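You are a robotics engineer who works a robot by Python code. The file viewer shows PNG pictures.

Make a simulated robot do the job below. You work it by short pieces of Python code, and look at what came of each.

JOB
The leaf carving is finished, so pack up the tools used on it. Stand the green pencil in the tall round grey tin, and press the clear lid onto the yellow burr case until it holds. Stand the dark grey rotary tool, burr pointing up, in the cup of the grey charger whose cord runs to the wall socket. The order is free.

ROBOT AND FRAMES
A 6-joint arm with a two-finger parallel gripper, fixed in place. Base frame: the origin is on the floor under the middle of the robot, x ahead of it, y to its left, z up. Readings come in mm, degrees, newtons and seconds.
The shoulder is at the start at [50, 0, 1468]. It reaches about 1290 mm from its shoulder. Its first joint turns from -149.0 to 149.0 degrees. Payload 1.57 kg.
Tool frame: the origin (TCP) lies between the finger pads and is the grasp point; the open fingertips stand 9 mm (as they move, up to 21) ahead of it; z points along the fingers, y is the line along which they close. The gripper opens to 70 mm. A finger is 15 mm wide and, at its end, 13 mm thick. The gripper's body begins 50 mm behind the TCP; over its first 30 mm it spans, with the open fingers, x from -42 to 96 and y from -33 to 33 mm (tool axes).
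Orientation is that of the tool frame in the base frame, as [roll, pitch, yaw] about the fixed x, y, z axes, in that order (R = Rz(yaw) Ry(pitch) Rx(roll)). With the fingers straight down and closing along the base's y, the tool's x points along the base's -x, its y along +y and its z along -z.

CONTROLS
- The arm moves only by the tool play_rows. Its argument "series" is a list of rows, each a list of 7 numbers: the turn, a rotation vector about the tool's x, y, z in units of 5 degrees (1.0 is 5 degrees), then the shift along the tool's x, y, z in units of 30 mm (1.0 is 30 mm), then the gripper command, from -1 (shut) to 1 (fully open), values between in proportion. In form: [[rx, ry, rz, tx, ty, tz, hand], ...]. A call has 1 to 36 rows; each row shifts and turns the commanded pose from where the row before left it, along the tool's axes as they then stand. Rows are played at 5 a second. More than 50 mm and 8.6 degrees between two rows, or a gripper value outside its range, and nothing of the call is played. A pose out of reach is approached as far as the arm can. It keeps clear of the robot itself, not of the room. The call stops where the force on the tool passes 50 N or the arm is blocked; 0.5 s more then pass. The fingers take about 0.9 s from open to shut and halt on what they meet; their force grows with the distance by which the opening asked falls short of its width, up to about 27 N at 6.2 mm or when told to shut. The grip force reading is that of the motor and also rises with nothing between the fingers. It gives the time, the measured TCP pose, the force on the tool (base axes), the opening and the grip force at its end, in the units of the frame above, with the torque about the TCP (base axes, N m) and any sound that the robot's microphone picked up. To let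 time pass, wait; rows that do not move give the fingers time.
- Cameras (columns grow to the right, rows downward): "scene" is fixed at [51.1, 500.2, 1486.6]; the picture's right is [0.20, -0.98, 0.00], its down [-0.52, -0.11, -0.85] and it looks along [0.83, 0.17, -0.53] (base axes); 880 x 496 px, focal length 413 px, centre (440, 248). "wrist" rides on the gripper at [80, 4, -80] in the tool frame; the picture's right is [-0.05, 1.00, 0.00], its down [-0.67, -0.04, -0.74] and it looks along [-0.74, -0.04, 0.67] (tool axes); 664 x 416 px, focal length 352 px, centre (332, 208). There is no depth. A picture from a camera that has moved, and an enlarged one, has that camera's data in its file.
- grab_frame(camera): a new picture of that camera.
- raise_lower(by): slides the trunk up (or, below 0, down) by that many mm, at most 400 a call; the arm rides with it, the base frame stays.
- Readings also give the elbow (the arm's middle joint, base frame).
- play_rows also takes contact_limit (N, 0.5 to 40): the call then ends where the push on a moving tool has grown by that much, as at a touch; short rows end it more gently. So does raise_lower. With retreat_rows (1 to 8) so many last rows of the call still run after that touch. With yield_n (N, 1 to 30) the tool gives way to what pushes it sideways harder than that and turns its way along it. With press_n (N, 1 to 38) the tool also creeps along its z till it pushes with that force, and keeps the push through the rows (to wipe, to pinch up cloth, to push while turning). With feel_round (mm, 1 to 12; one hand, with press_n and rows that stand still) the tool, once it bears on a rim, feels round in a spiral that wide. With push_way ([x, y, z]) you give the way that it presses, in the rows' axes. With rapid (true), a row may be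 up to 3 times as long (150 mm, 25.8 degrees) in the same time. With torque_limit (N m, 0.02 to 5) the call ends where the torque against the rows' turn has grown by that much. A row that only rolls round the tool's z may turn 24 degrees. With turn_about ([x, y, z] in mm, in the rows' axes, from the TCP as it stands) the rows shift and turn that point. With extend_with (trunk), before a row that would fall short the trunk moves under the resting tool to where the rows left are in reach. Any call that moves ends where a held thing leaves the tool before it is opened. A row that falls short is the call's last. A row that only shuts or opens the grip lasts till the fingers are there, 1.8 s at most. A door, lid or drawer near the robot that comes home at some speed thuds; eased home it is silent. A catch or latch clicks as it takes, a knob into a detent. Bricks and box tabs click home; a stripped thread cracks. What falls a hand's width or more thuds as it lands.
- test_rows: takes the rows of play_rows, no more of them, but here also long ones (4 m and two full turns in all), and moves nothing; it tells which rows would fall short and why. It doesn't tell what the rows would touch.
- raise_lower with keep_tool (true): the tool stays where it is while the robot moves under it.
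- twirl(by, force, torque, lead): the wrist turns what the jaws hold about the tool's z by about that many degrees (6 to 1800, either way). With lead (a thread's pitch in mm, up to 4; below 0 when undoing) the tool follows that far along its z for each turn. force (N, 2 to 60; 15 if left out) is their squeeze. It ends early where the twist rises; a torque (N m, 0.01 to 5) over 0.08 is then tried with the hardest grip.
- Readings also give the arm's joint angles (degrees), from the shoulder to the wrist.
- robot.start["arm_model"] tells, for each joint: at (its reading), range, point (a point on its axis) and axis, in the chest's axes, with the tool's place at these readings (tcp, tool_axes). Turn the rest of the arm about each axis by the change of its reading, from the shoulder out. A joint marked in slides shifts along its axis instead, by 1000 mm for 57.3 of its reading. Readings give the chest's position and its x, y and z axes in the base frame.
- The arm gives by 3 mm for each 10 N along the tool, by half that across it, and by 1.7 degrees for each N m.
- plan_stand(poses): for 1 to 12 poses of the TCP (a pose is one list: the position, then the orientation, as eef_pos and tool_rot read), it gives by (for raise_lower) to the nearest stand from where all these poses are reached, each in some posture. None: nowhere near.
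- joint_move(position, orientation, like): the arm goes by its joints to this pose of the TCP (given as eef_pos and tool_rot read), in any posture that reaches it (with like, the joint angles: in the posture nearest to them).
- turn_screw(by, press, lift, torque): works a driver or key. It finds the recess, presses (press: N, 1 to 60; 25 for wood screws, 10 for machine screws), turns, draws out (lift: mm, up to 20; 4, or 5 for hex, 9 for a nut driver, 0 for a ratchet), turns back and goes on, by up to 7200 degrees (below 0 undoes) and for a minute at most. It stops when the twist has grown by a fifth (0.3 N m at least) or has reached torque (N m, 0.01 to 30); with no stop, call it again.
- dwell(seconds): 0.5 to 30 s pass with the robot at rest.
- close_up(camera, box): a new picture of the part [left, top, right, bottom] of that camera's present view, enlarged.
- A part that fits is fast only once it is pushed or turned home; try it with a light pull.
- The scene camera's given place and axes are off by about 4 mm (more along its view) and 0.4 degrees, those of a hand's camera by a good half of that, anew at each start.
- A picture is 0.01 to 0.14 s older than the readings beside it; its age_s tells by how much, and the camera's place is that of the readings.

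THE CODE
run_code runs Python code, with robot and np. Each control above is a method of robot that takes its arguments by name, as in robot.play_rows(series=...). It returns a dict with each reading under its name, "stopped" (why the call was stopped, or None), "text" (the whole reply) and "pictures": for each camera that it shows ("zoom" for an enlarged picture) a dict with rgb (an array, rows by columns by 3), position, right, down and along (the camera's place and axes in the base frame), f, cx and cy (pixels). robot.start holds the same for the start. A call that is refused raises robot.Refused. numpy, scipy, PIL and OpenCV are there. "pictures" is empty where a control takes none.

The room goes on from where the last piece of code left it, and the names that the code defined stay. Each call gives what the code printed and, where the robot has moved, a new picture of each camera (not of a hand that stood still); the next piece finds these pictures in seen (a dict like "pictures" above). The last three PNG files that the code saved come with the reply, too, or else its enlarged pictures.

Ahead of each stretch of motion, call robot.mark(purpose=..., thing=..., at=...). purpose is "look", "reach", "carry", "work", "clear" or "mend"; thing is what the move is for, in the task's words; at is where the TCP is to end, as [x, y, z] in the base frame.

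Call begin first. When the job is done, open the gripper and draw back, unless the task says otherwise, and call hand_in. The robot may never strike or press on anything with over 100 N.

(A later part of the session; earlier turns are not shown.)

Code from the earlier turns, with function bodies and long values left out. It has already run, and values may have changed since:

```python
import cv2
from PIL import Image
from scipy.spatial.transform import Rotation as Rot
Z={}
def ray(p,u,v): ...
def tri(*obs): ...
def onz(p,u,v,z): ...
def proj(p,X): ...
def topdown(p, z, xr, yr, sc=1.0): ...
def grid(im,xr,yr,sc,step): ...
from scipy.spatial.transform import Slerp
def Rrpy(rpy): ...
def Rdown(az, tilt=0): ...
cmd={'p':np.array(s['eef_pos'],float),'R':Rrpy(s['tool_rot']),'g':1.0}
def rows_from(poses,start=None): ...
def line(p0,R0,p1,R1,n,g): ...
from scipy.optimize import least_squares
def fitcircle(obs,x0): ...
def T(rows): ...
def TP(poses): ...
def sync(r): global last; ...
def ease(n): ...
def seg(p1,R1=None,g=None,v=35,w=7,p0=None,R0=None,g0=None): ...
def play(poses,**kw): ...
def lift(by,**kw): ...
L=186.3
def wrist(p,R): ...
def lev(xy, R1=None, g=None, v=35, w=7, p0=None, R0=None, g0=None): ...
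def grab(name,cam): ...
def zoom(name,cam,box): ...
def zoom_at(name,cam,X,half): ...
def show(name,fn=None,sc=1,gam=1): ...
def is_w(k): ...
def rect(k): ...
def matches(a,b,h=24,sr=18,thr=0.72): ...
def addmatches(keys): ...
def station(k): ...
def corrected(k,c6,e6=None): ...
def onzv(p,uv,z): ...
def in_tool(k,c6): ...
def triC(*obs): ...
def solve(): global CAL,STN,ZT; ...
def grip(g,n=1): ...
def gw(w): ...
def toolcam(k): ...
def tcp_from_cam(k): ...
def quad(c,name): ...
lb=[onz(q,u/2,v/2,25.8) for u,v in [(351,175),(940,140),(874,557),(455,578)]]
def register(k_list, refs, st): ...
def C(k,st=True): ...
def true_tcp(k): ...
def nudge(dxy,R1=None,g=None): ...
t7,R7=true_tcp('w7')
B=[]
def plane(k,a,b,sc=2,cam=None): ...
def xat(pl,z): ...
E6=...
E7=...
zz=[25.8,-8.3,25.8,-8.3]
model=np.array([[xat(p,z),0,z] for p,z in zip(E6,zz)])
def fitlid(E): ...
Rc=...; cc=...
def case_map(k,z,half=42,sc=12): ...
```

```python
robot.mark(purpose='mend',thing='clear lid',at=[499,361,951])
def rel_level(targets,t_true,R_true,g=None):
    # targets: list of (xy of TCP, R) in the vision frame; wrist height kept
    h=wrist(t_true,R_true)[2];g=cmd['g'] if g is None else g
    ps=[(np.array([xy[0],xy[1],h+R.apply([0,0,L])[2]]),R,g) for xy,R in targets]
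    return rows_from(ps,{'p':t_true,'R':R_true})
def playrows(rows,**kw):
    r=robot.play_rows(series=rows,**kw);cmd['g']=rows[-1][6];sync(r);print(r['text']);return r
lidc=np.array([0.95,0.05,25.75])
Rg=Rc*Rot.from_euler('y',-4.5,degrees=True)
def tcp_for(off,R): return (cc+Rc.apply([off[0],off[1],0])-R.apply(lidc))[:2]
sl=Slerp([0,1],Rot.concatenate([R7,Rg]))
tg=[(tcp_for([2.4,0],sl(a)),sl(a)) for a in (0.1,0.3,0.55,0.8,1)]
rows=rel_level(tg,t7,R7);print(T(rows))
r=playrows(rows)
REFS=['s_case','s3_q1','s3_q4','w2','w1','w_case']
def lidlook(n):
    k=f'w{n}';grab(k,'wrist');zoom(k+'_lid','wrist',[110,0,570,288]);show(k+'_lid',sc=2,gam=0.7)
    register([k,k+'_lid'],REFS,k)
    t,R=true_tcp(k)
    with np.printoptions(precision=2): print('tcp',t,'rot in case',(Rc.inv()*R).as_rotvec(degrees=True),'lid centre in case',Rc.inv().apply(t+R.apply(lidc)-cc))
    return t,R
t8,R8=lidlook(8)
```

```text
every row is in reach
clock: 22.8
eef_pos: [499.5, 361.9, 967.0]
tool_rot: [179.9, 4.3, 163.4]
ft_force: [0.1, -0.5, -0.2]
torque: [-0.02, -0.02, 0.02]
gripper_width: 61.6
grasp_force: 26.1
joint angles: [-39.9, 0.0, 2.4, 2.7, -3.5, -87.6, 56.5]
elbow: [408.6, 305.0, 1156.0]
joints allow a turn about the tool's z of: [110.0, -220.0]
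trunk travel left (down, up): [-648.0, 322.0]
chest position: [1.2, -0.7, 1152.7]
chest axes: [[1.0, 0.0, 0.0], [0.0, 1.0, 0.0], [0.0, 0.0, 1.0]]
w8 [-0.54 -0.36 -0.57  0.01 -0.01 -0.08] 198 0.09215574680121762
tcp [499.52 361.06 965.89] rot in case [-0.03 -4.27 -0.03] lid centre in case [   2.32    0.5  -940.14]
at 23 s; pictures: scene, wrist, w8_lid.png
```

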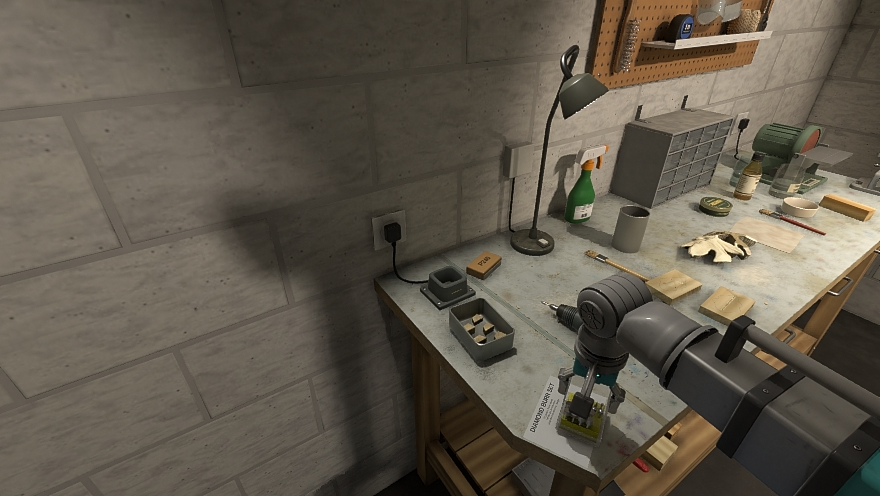

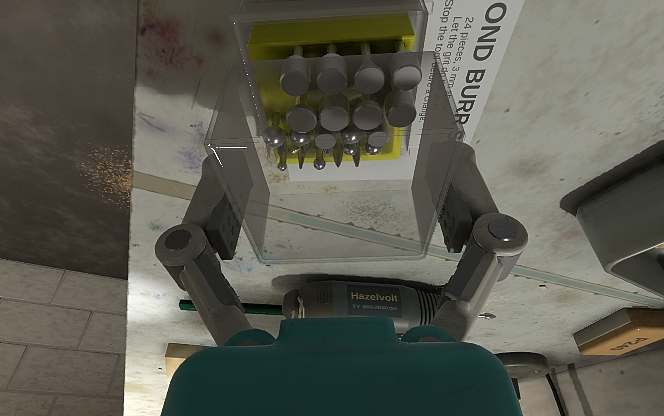

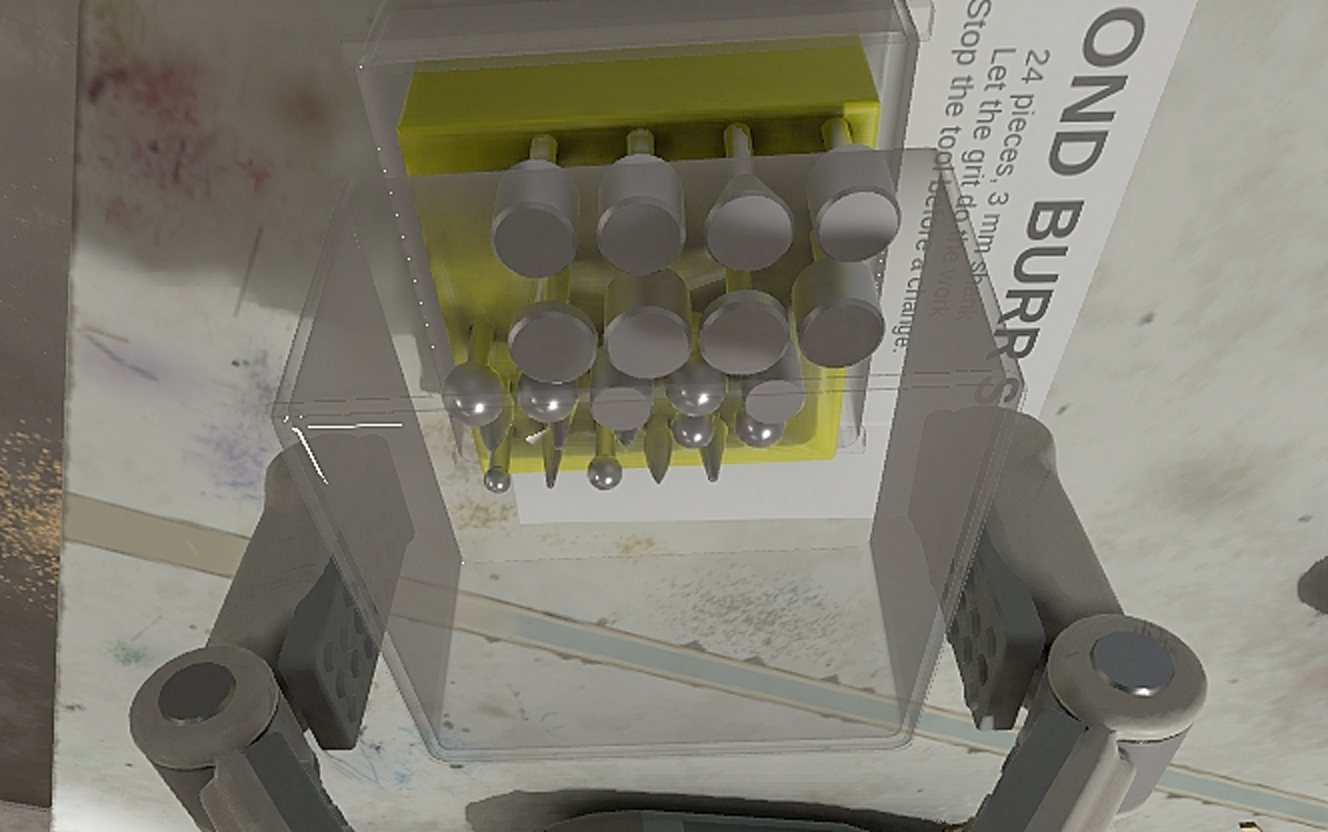

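```python
robot.mark(purpose='carry',thing='clear lid',at=[501,360,940])
r=lift(-16,contact_limit=3)
t9,R9=lidlook(9)
zoom('w9_a','wrist',[200,0,470,170]);show('w9_a',sc=2,gam=0.6)
zoom('w9_b','wrist',[220,130,460,280]);show('w9_b',sc=2,gam=0.6)
```

```text
clock: 24.4
eef_pos: [499.0, 361.6, 950.3]
tool_rot: [-180.0, 4.2, 163.4]
ft_force: [-0.2, -0.3, 0.0]
torque: [-0.02, -0.02, 0.02]
gripper_width: 61.6
grasp_force: 25.9
joint angles: [-39.9, 0.0, 2.4, 2.7, -3.5, -87.6, 56.5]
elbow: [411.9, 301.9, 1138.4]
trunk travel left (down, up): [-632.0, 338.0]
chest position: [-0.2, 0.3, 1137.2]
chest axes: [[1.0, 0.0, -0.0001], [0.0, 1.0, -0.0001], [0.0001, 0.0001, 1.0]]
w9 [-2.06 -0.35 -0.52  0.03  0.06 -0.06] 191 0.11077890599652725
tcp [499.61 361.02 950.06] rot in case [-0.04 -4.22 -0.01] lid centre in case [   2.25    0.49 -924.31]
at 24 s; pictures: scene, wrist, w9_lid.png, w9_a.png, w9_b.png
```

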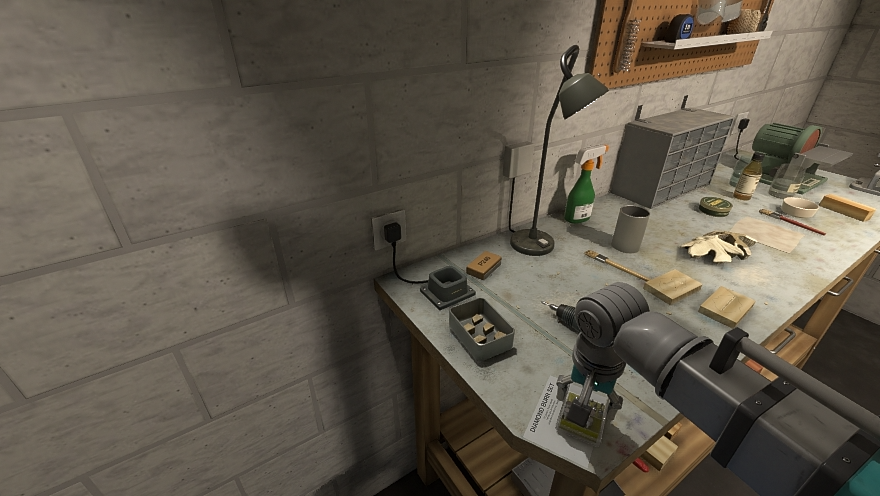

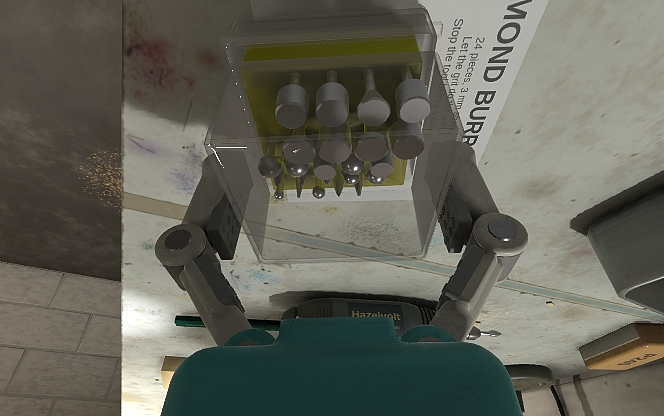

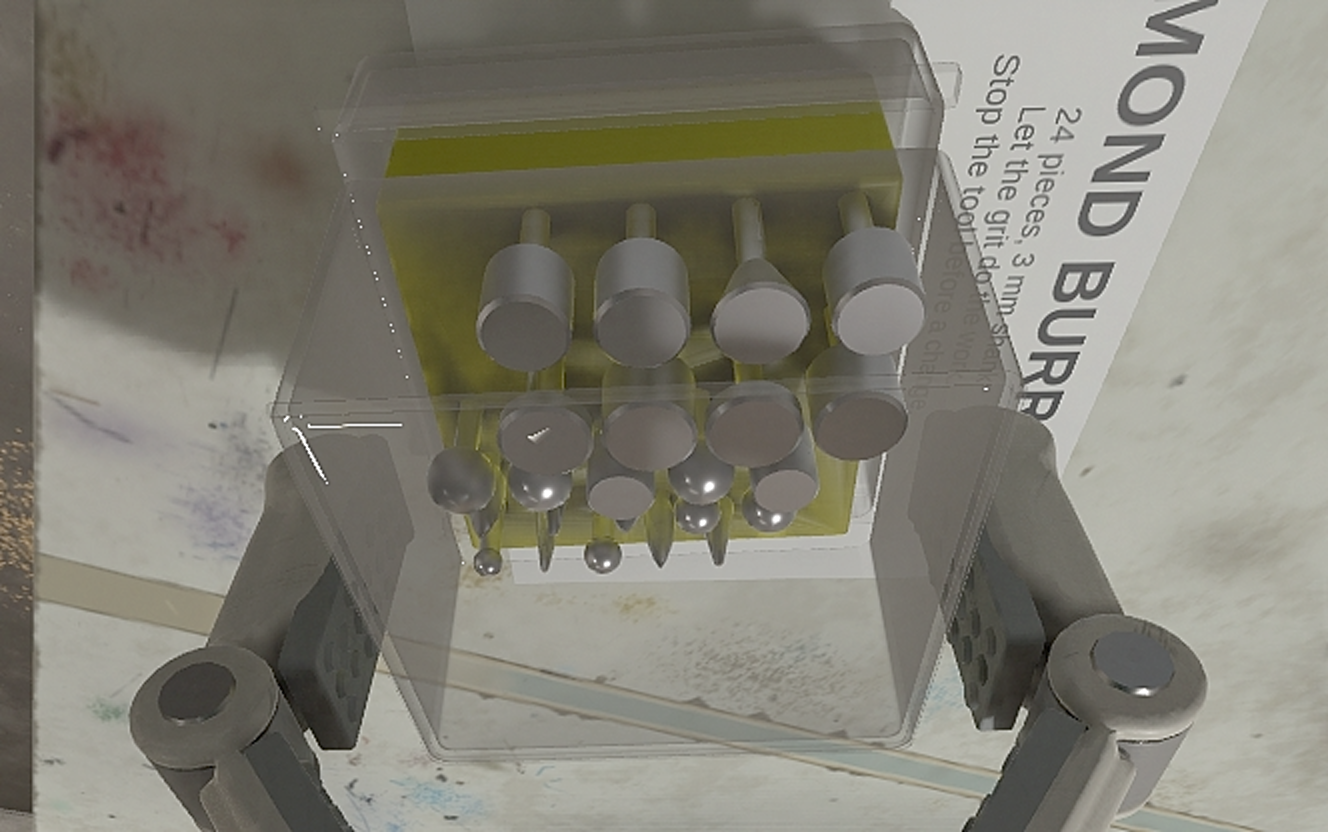

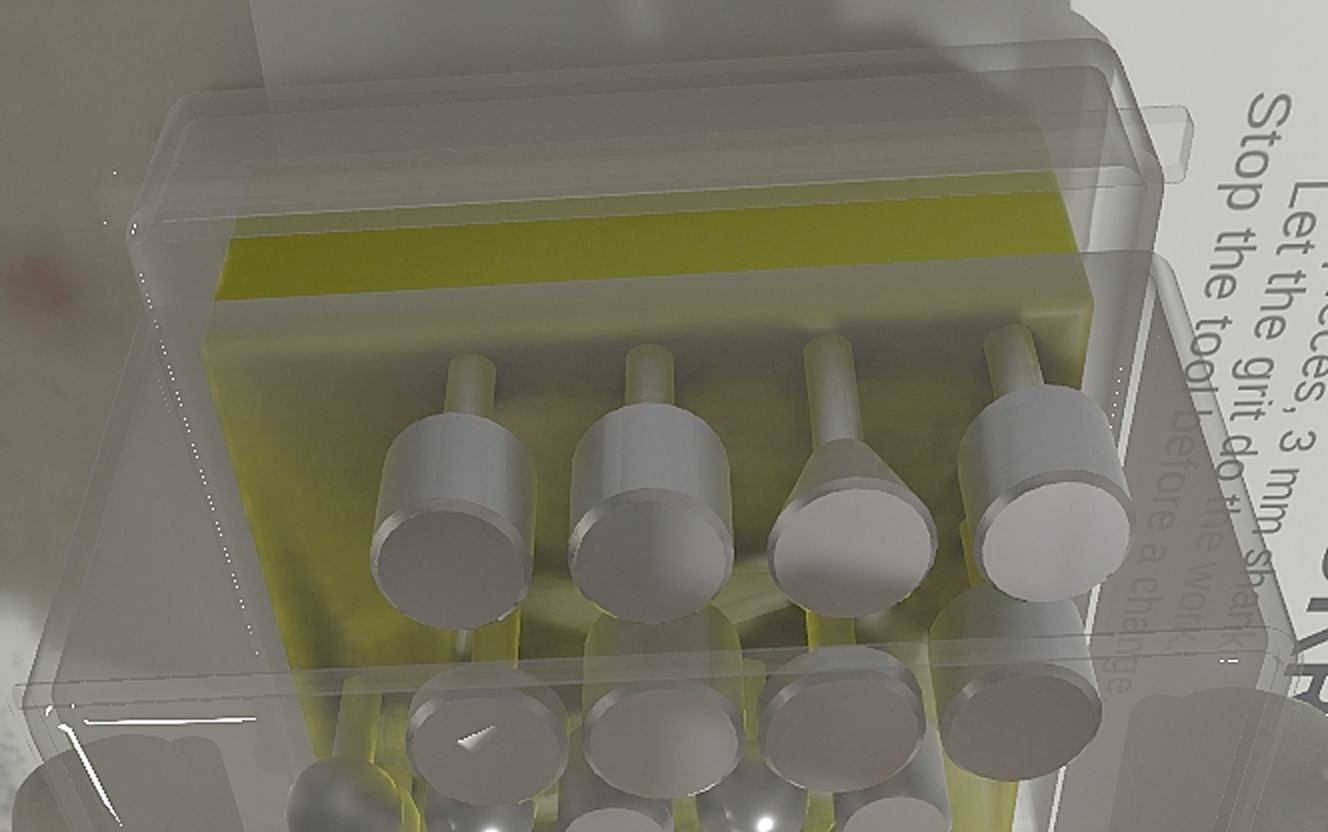

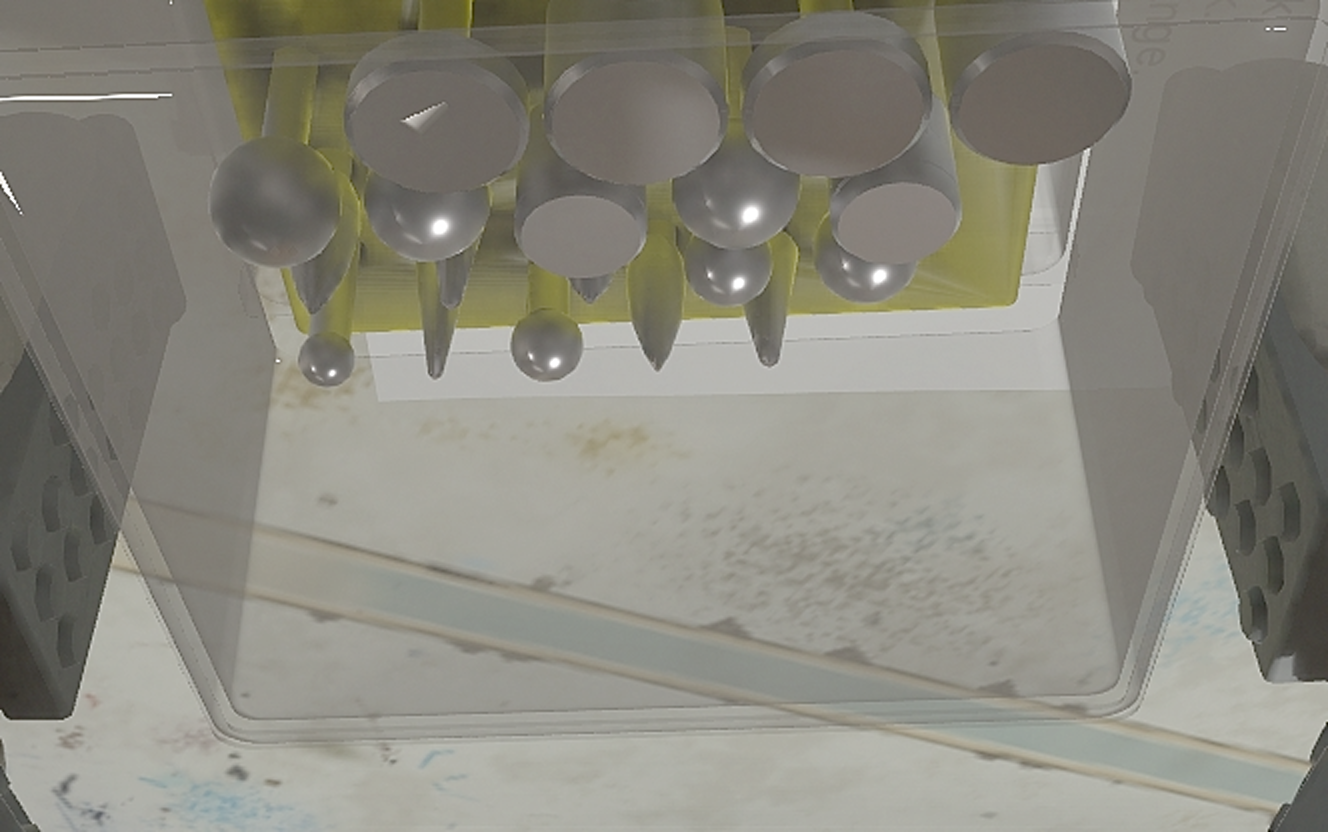

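```python
tg=[(tcp_for([1.4,0.25],R9),R9),(tcp_for([0.55,0],R9),R9)]
r=playrows(rel_level(tg,t9,R9))
t10,R10=lidlook(10)
```

```text
clock: 25.1
eef_pos: [501.2, 360.4, 950.2]
tool_rot: [179.9, 4.2, 163.4]
ft_force: [0.1, 0.3, 0.1]
torque: [-0.02, -0.03, 0.01]
gripper_width: 61.6
grasp_force: 26.6
joint angles: [-39.7, 0.0, 2.5, 2.7, -3.5, -87.6, 56.4]
elbow: [410.6, 301.5, 1136.7]
joints allow a turn about the tool's z of: [110.0, -220.0]
trunk travel left (down, up): [-632.0, 338.0]
chest position: [-0.2, 0.3, 1137.3]
chest axes: [[1.0, 0.0, -0.0001], [0.0, 1.0, -0.0001], [0.0001, 0.0001, 1.0]]
w10 [-0.35 -0.68 -1.24  0.01  0.03 -0.09] 192 0.08177370955099841
tcp [500.49 360.14 949.59] rot in case [-0.04 -4.22  0.01] lid centre in case [   1.15   -0.09 -923.84]
at 25 s; pictures: scene, wrist, w10_lid.png
```

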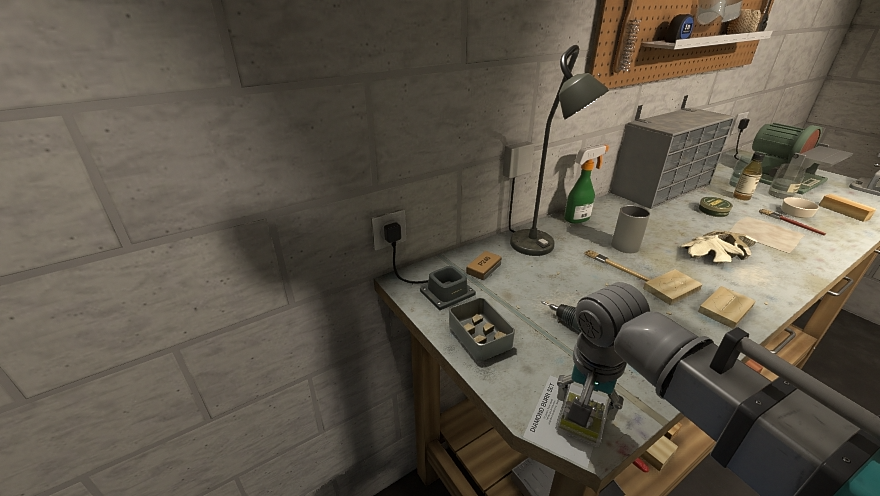

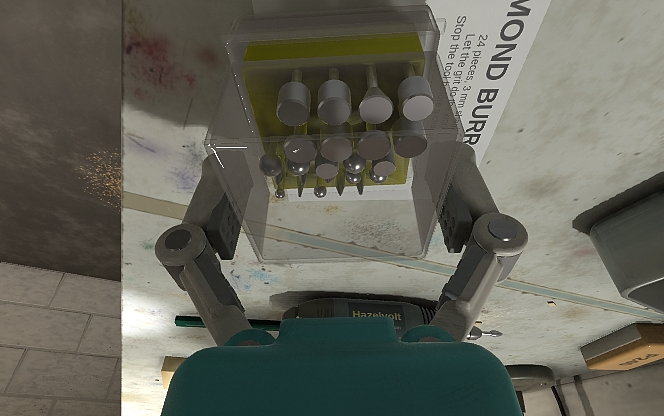

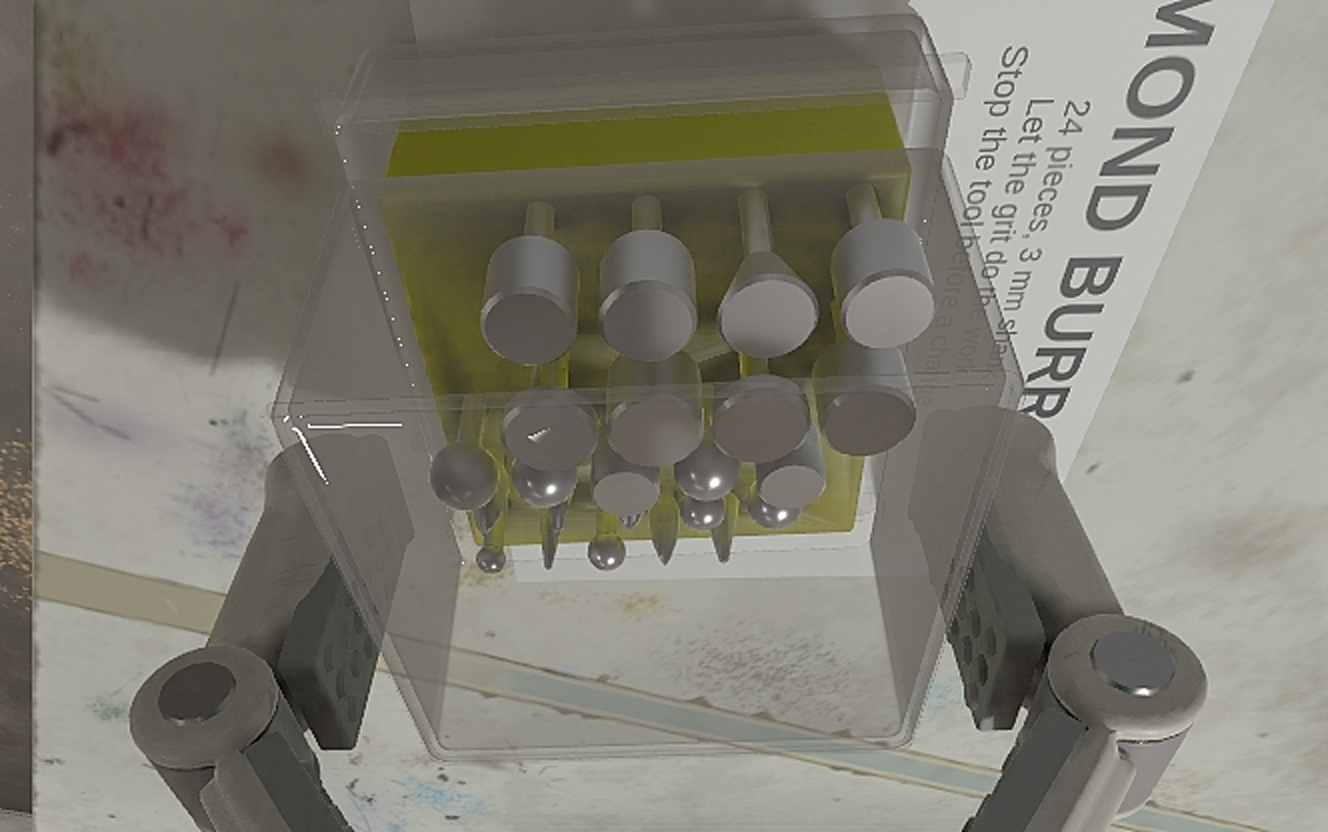

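```python
r=playrows(rel_level([(tcp_for([0.45,0],R10),R10)],t10,R10))
r=lift(-7,contact_limit=3)
t11,R11=lidlook(11)
zoom('w11_a','wrist',[200,0,470,170]);show('w11_a',sc=2,gam=0.6)
```

```text
clock: 25.4
eef_pos: [501.2, 360.4, 950.2]
tool_rot: [-180.0, 4.2, 163.4]
ft_force: [0.3, -0.8, -0.5]
torque: [0.0, -0.01, 0.01]
gripper_width: 61.6
grasp_force: 26.1
joint angles: [-39.7, 0.0, 2.5, 2.7, -3.5, -87.6, 56.4]
elbow: [410.6, 301.5, 1136.7]
joints allow a turn about the tool's z of: [110.0, -220.0]
trunk travel left (down, up): [-632.0, 338.0]
chest position: [-0.2, 0.3, 1137.3]
chest axes: [[1.0, 0.0, -0.0001], [0.0, 1.0, -0.0001], [0.0001, 0.0001, 1.0]]
clock: 26.5
eef_pos: [502.7, 360.3, 947.0]
tool_rot: [179.9, 4.2, 163.4]
ft_force: [-0.7, 0.0, 0.7]
torque: [0.03, 0.02, -0.01]
gripper_width: 61.6
grasp_force: 25.2
joint angles: [-39.7, 0.0, 2.5, 2.7, -3.5, -87.6, 56.4]
elbow: [412.8, 299.9, 1132.8]
trunk travel left (down, up): [-629.0, 341.0]
chest position: [0.8, 0.2, 1132.3]
chest axes: [[1.0, 0.0, 0.0], [0.0, 1.0, -0.0001], [0.0, 0.0001, 1.0]]
stopped: the force on the tool changed by as much as was asked; the commanded pose is now the measured one
w11 [-0.34 -1.64 -0.26 -0.01 -0.02 -0.07] 182 0.12812952861425486
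tcp [501.11 360.35 946.28] rot in case [-0.03 -4.21  0.02] lid centre in case [   0.63    0.27 -920.53]
at 26 s; pictures: scene, wrist, w11_lid.png, w11_a.png
```

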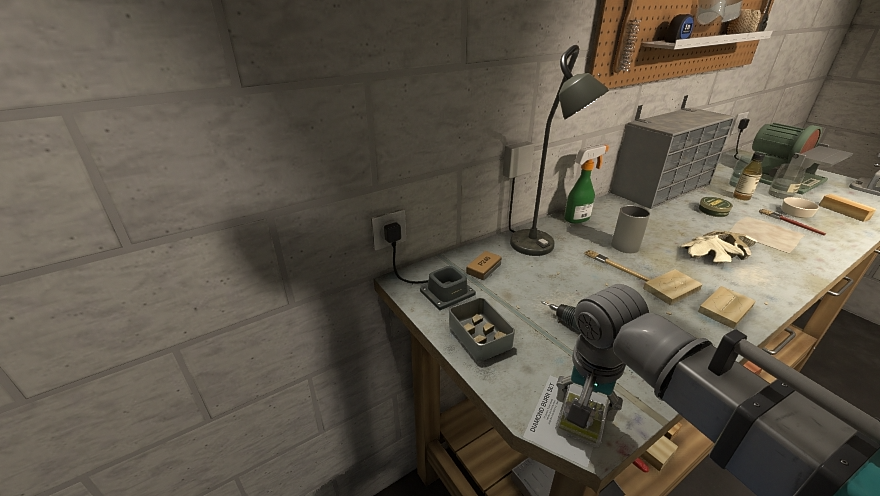

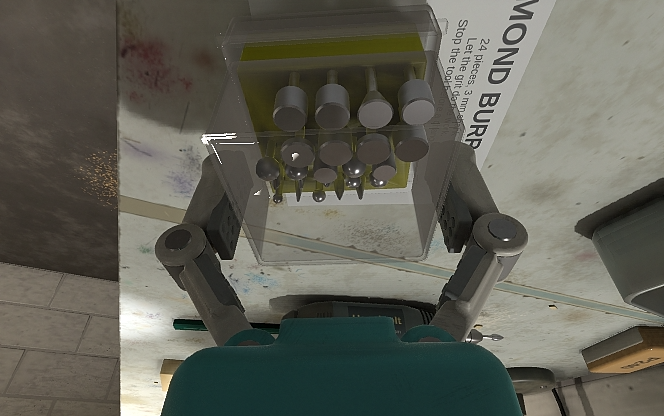

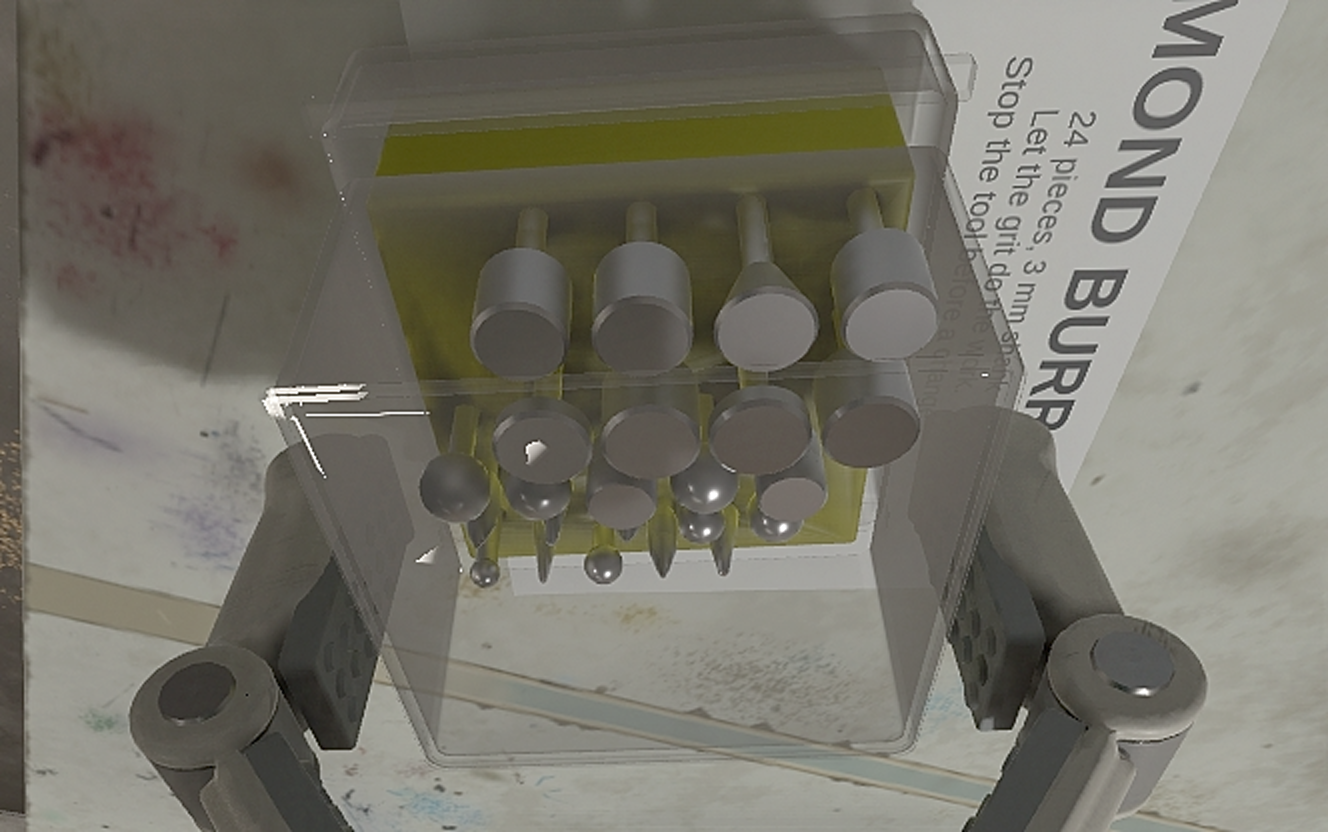

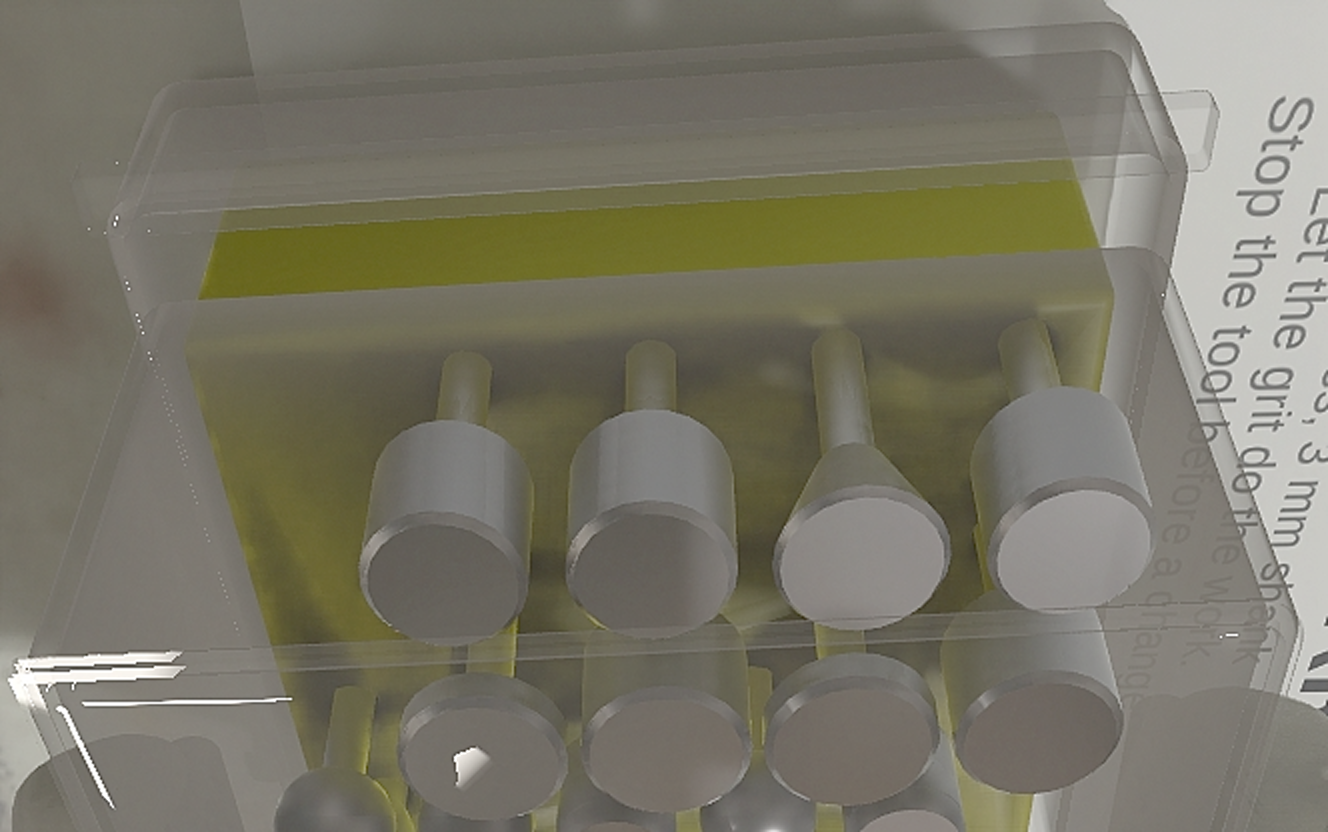

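```python
E11=[plane('w11_a',(200,299),(1135,246)),plane('w11_a',(190,651),(1280,599)),plane('w11_lid',(460,570),(865,553)),plane('w11_lid',(442,769),(900,751))]
with np.printoptions(precision=2): print(fitlid(E11))
r=playrows(rel_level([(tcp_for([-0.3,0],R11),R11)]*2,t11,R11))
t12,R12=lidlook(12)
zoom('w12_a','wrist',[200,0,470,170]);show('w12_a',sc=2,gam=0.6)
zoom('w12_b','wrist',[220,130,460,280]);show('w12_b',sc=2,gam=0.6)
```

```text
(array([ 0.43, 25.58,  2.91]), array([ 0.06, -0.05, -0.08,  0.07]))
clock: 26.9
eef_pos: [502.8, 360.3, 947.0]
tool_rot: [-180.0, 4.2, 163.4]
ft_force: [-0.2, -0.2, -0.6]
torque: [0.0, -0.01, 0.03]
gripper_width: 61.6
grasp_force: 26.4
joint angles: [-39.7, 0.0, 2.5, 2.7, -3.5, -87.6, 56.4]
elbow: [412.8, 299.9, 1132.8]
joints allow a turn about the tool's z of: [110.0, -220.0]
trunk travel left (down, up): [-629.0, 341.0]
chest position: [0.9, 0.2, 1132.3]
chest axes: [[1.0, 0.0, -0.0001], [0.0, 1.0, -0.0001], [0.0001, 0.0001, 1.0]]
w12 [-0.52 -1.51 -0.16 -0.   -0.   -0.07] 181 0.11902261814763006
tcp [501.05 360.46 946.31] rot in case [-0.02 -4.21  0.01] lid centre in case [   0.72    0.35 -920.56]
at 27 s; pictures: scene, wrist, w12_lid.png, w12_a.png, w12_b.png
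```

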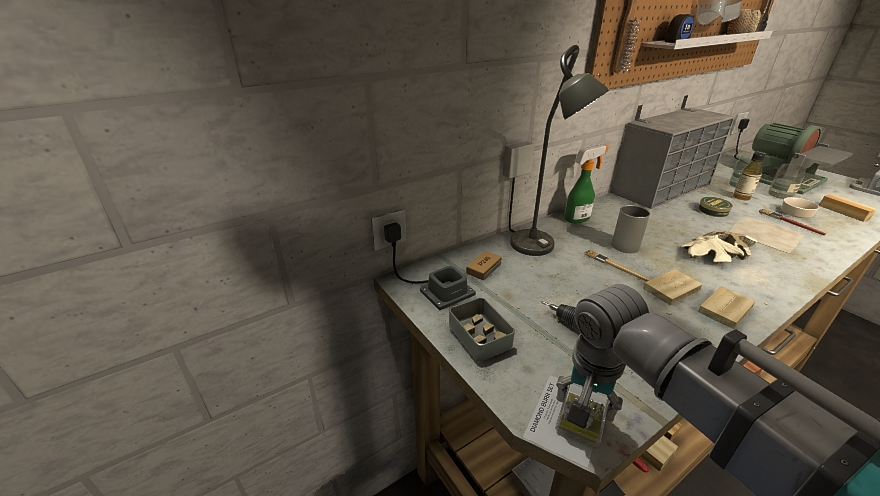

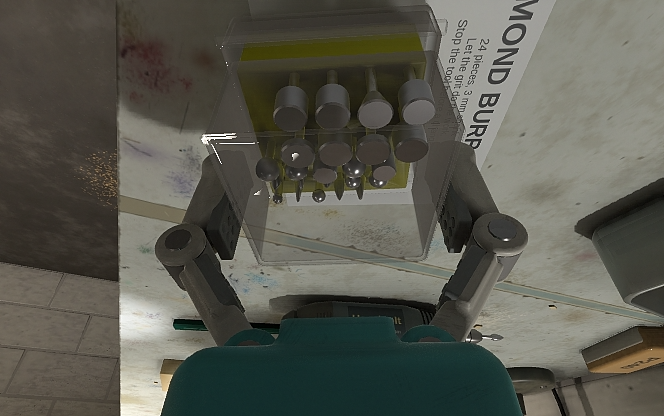

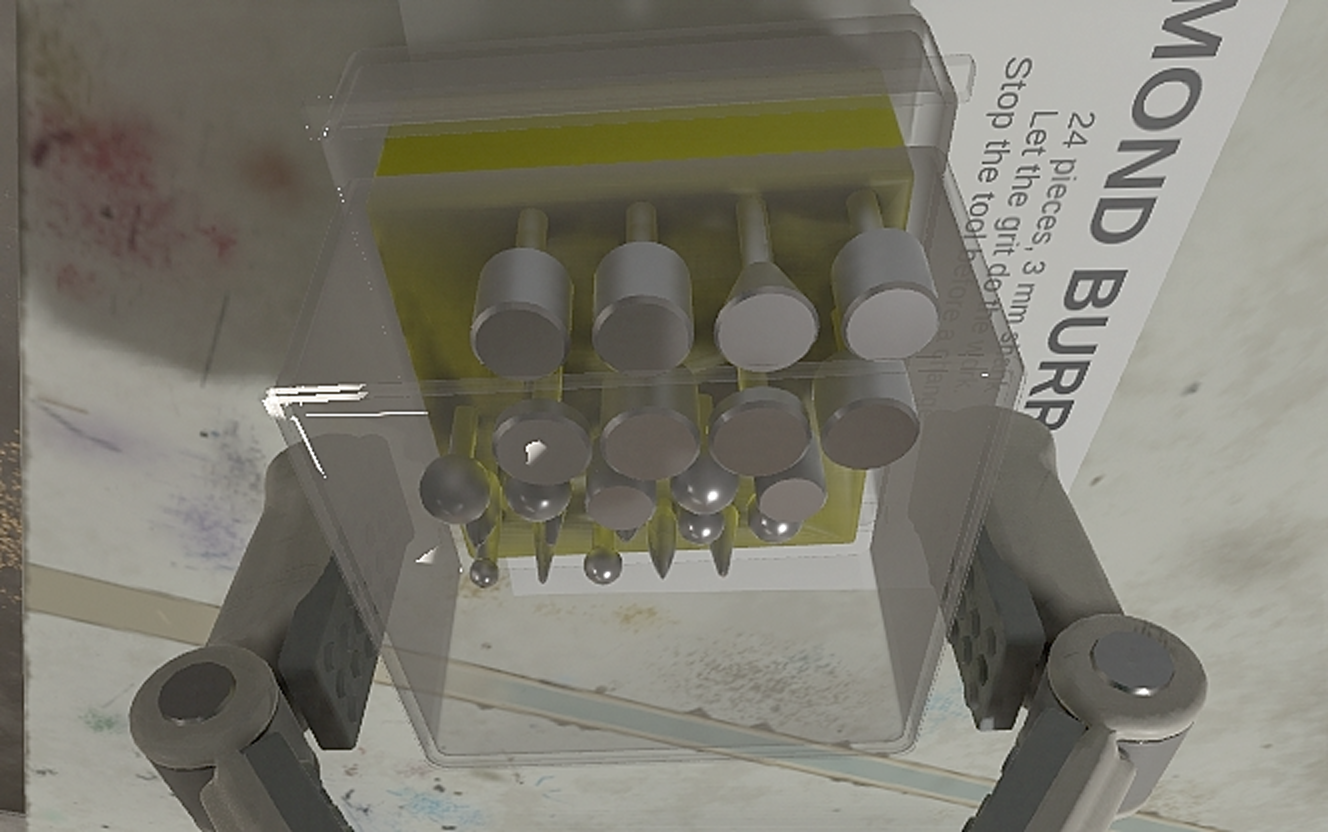

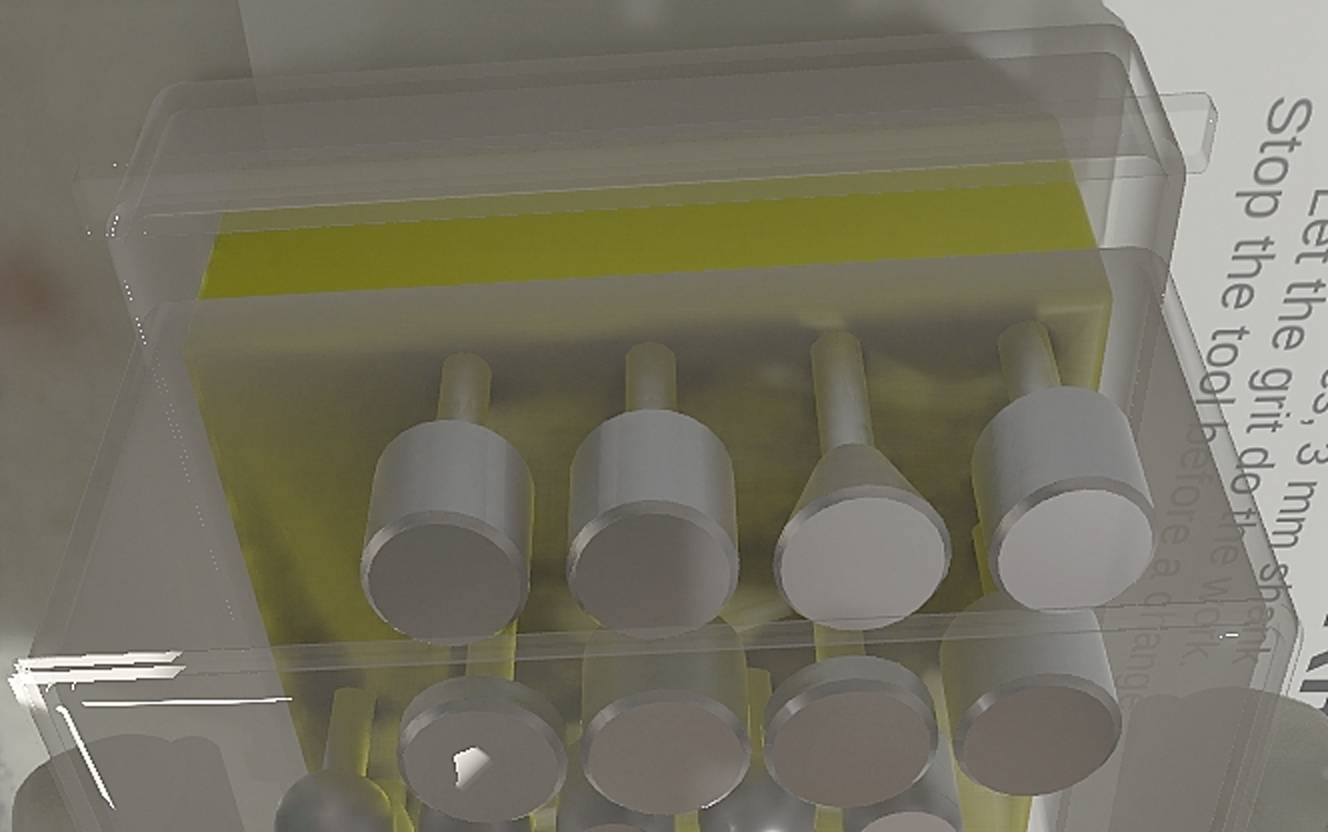

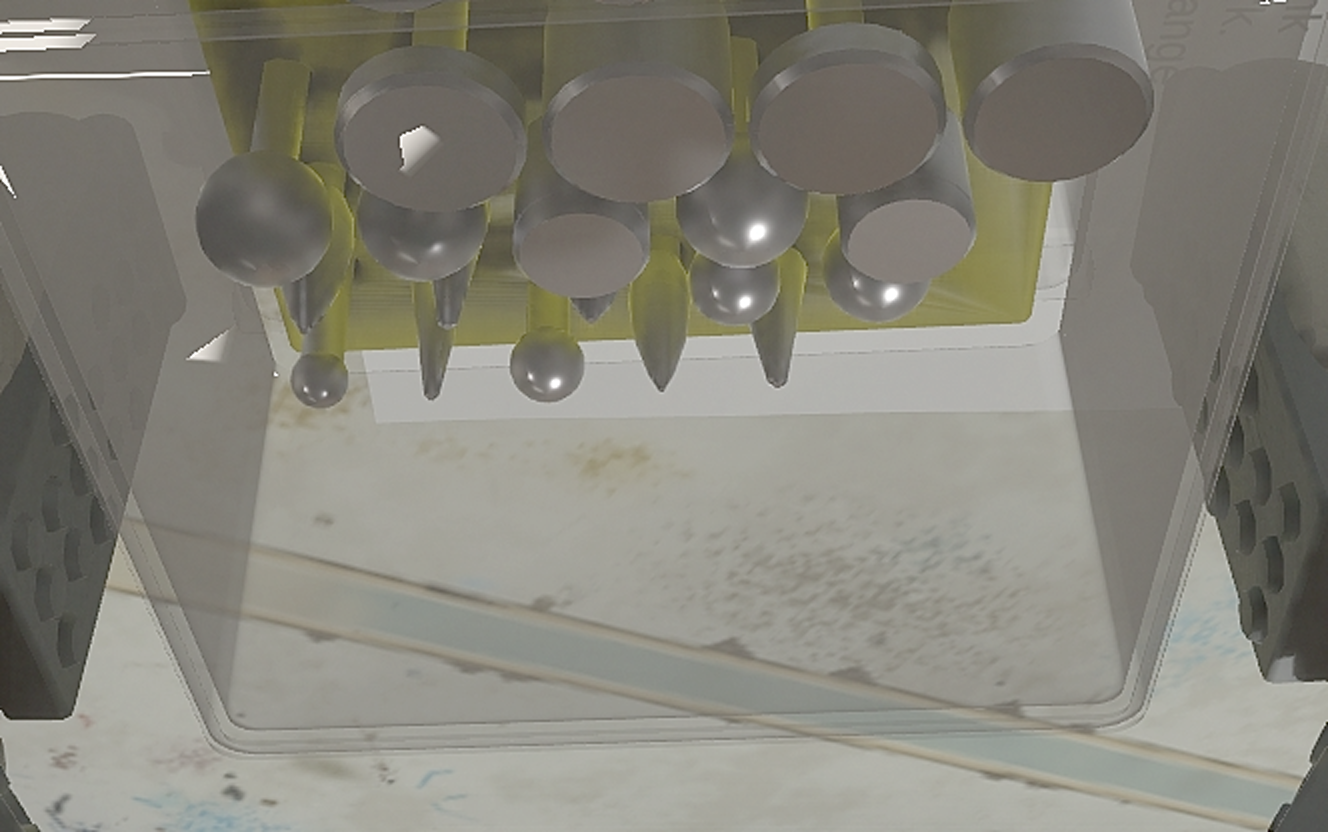

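```python
d=R12.inv().apply(Rc.apply([-0.9,0.2,0]))/30
r=playrows([[0,0,0,*map(float,d),-1],[0,0,0,0,0,0,-1]])
t13,R13=lidlook(13)
zoom('w13_a','wrist',[200,0,470,170]);show('w13_a',sc=2,gam=0.6)
zoom('w13_b','wrist',[220,130,460,280]);show('w13_b',sc=2,gam=0.6)
```

```text
clock: 27.4
eef_pos: [502.4, 359.9, 948.2]
tool_rot: [179.9, 4.2, 163.4]
ft_force: [-0.3, 0.6, 0.4]
torque: [0.05, -0.01, 0.0]
gripper_width: 61.6
grasp_force: 26.2
joint angles: [-39.6, 0.0, 2.5, 2.7, -3.5, -87.6, 56.2]
elbow: [415.4, 300.9, 1133.5]
joints allow a turn about the tool's z of: [110.0, -220.0]
trunk travel left (down, up): [-629.0, 341.0]
chest position: [0.1, 0.7, 1133.6]
chest axes: [[1.0, 0.0, 0.0], [0.0, 1.0, -0.0001], [0.0, 0.0001, 1.0]]
w13 [-1.58 -1.8  -1.38  0.02 -0.03 -0.18] 183 0.1197053092641598
tcp [502.33 359.55 947.16] rot in case [-0.05 -4.21  0.01] lid centre in case [  -0.78   -0.14 -921.41]
at 27 s; pictures: scene, wrist, w13_lid.png, w13_a.png, w13_b.png
```

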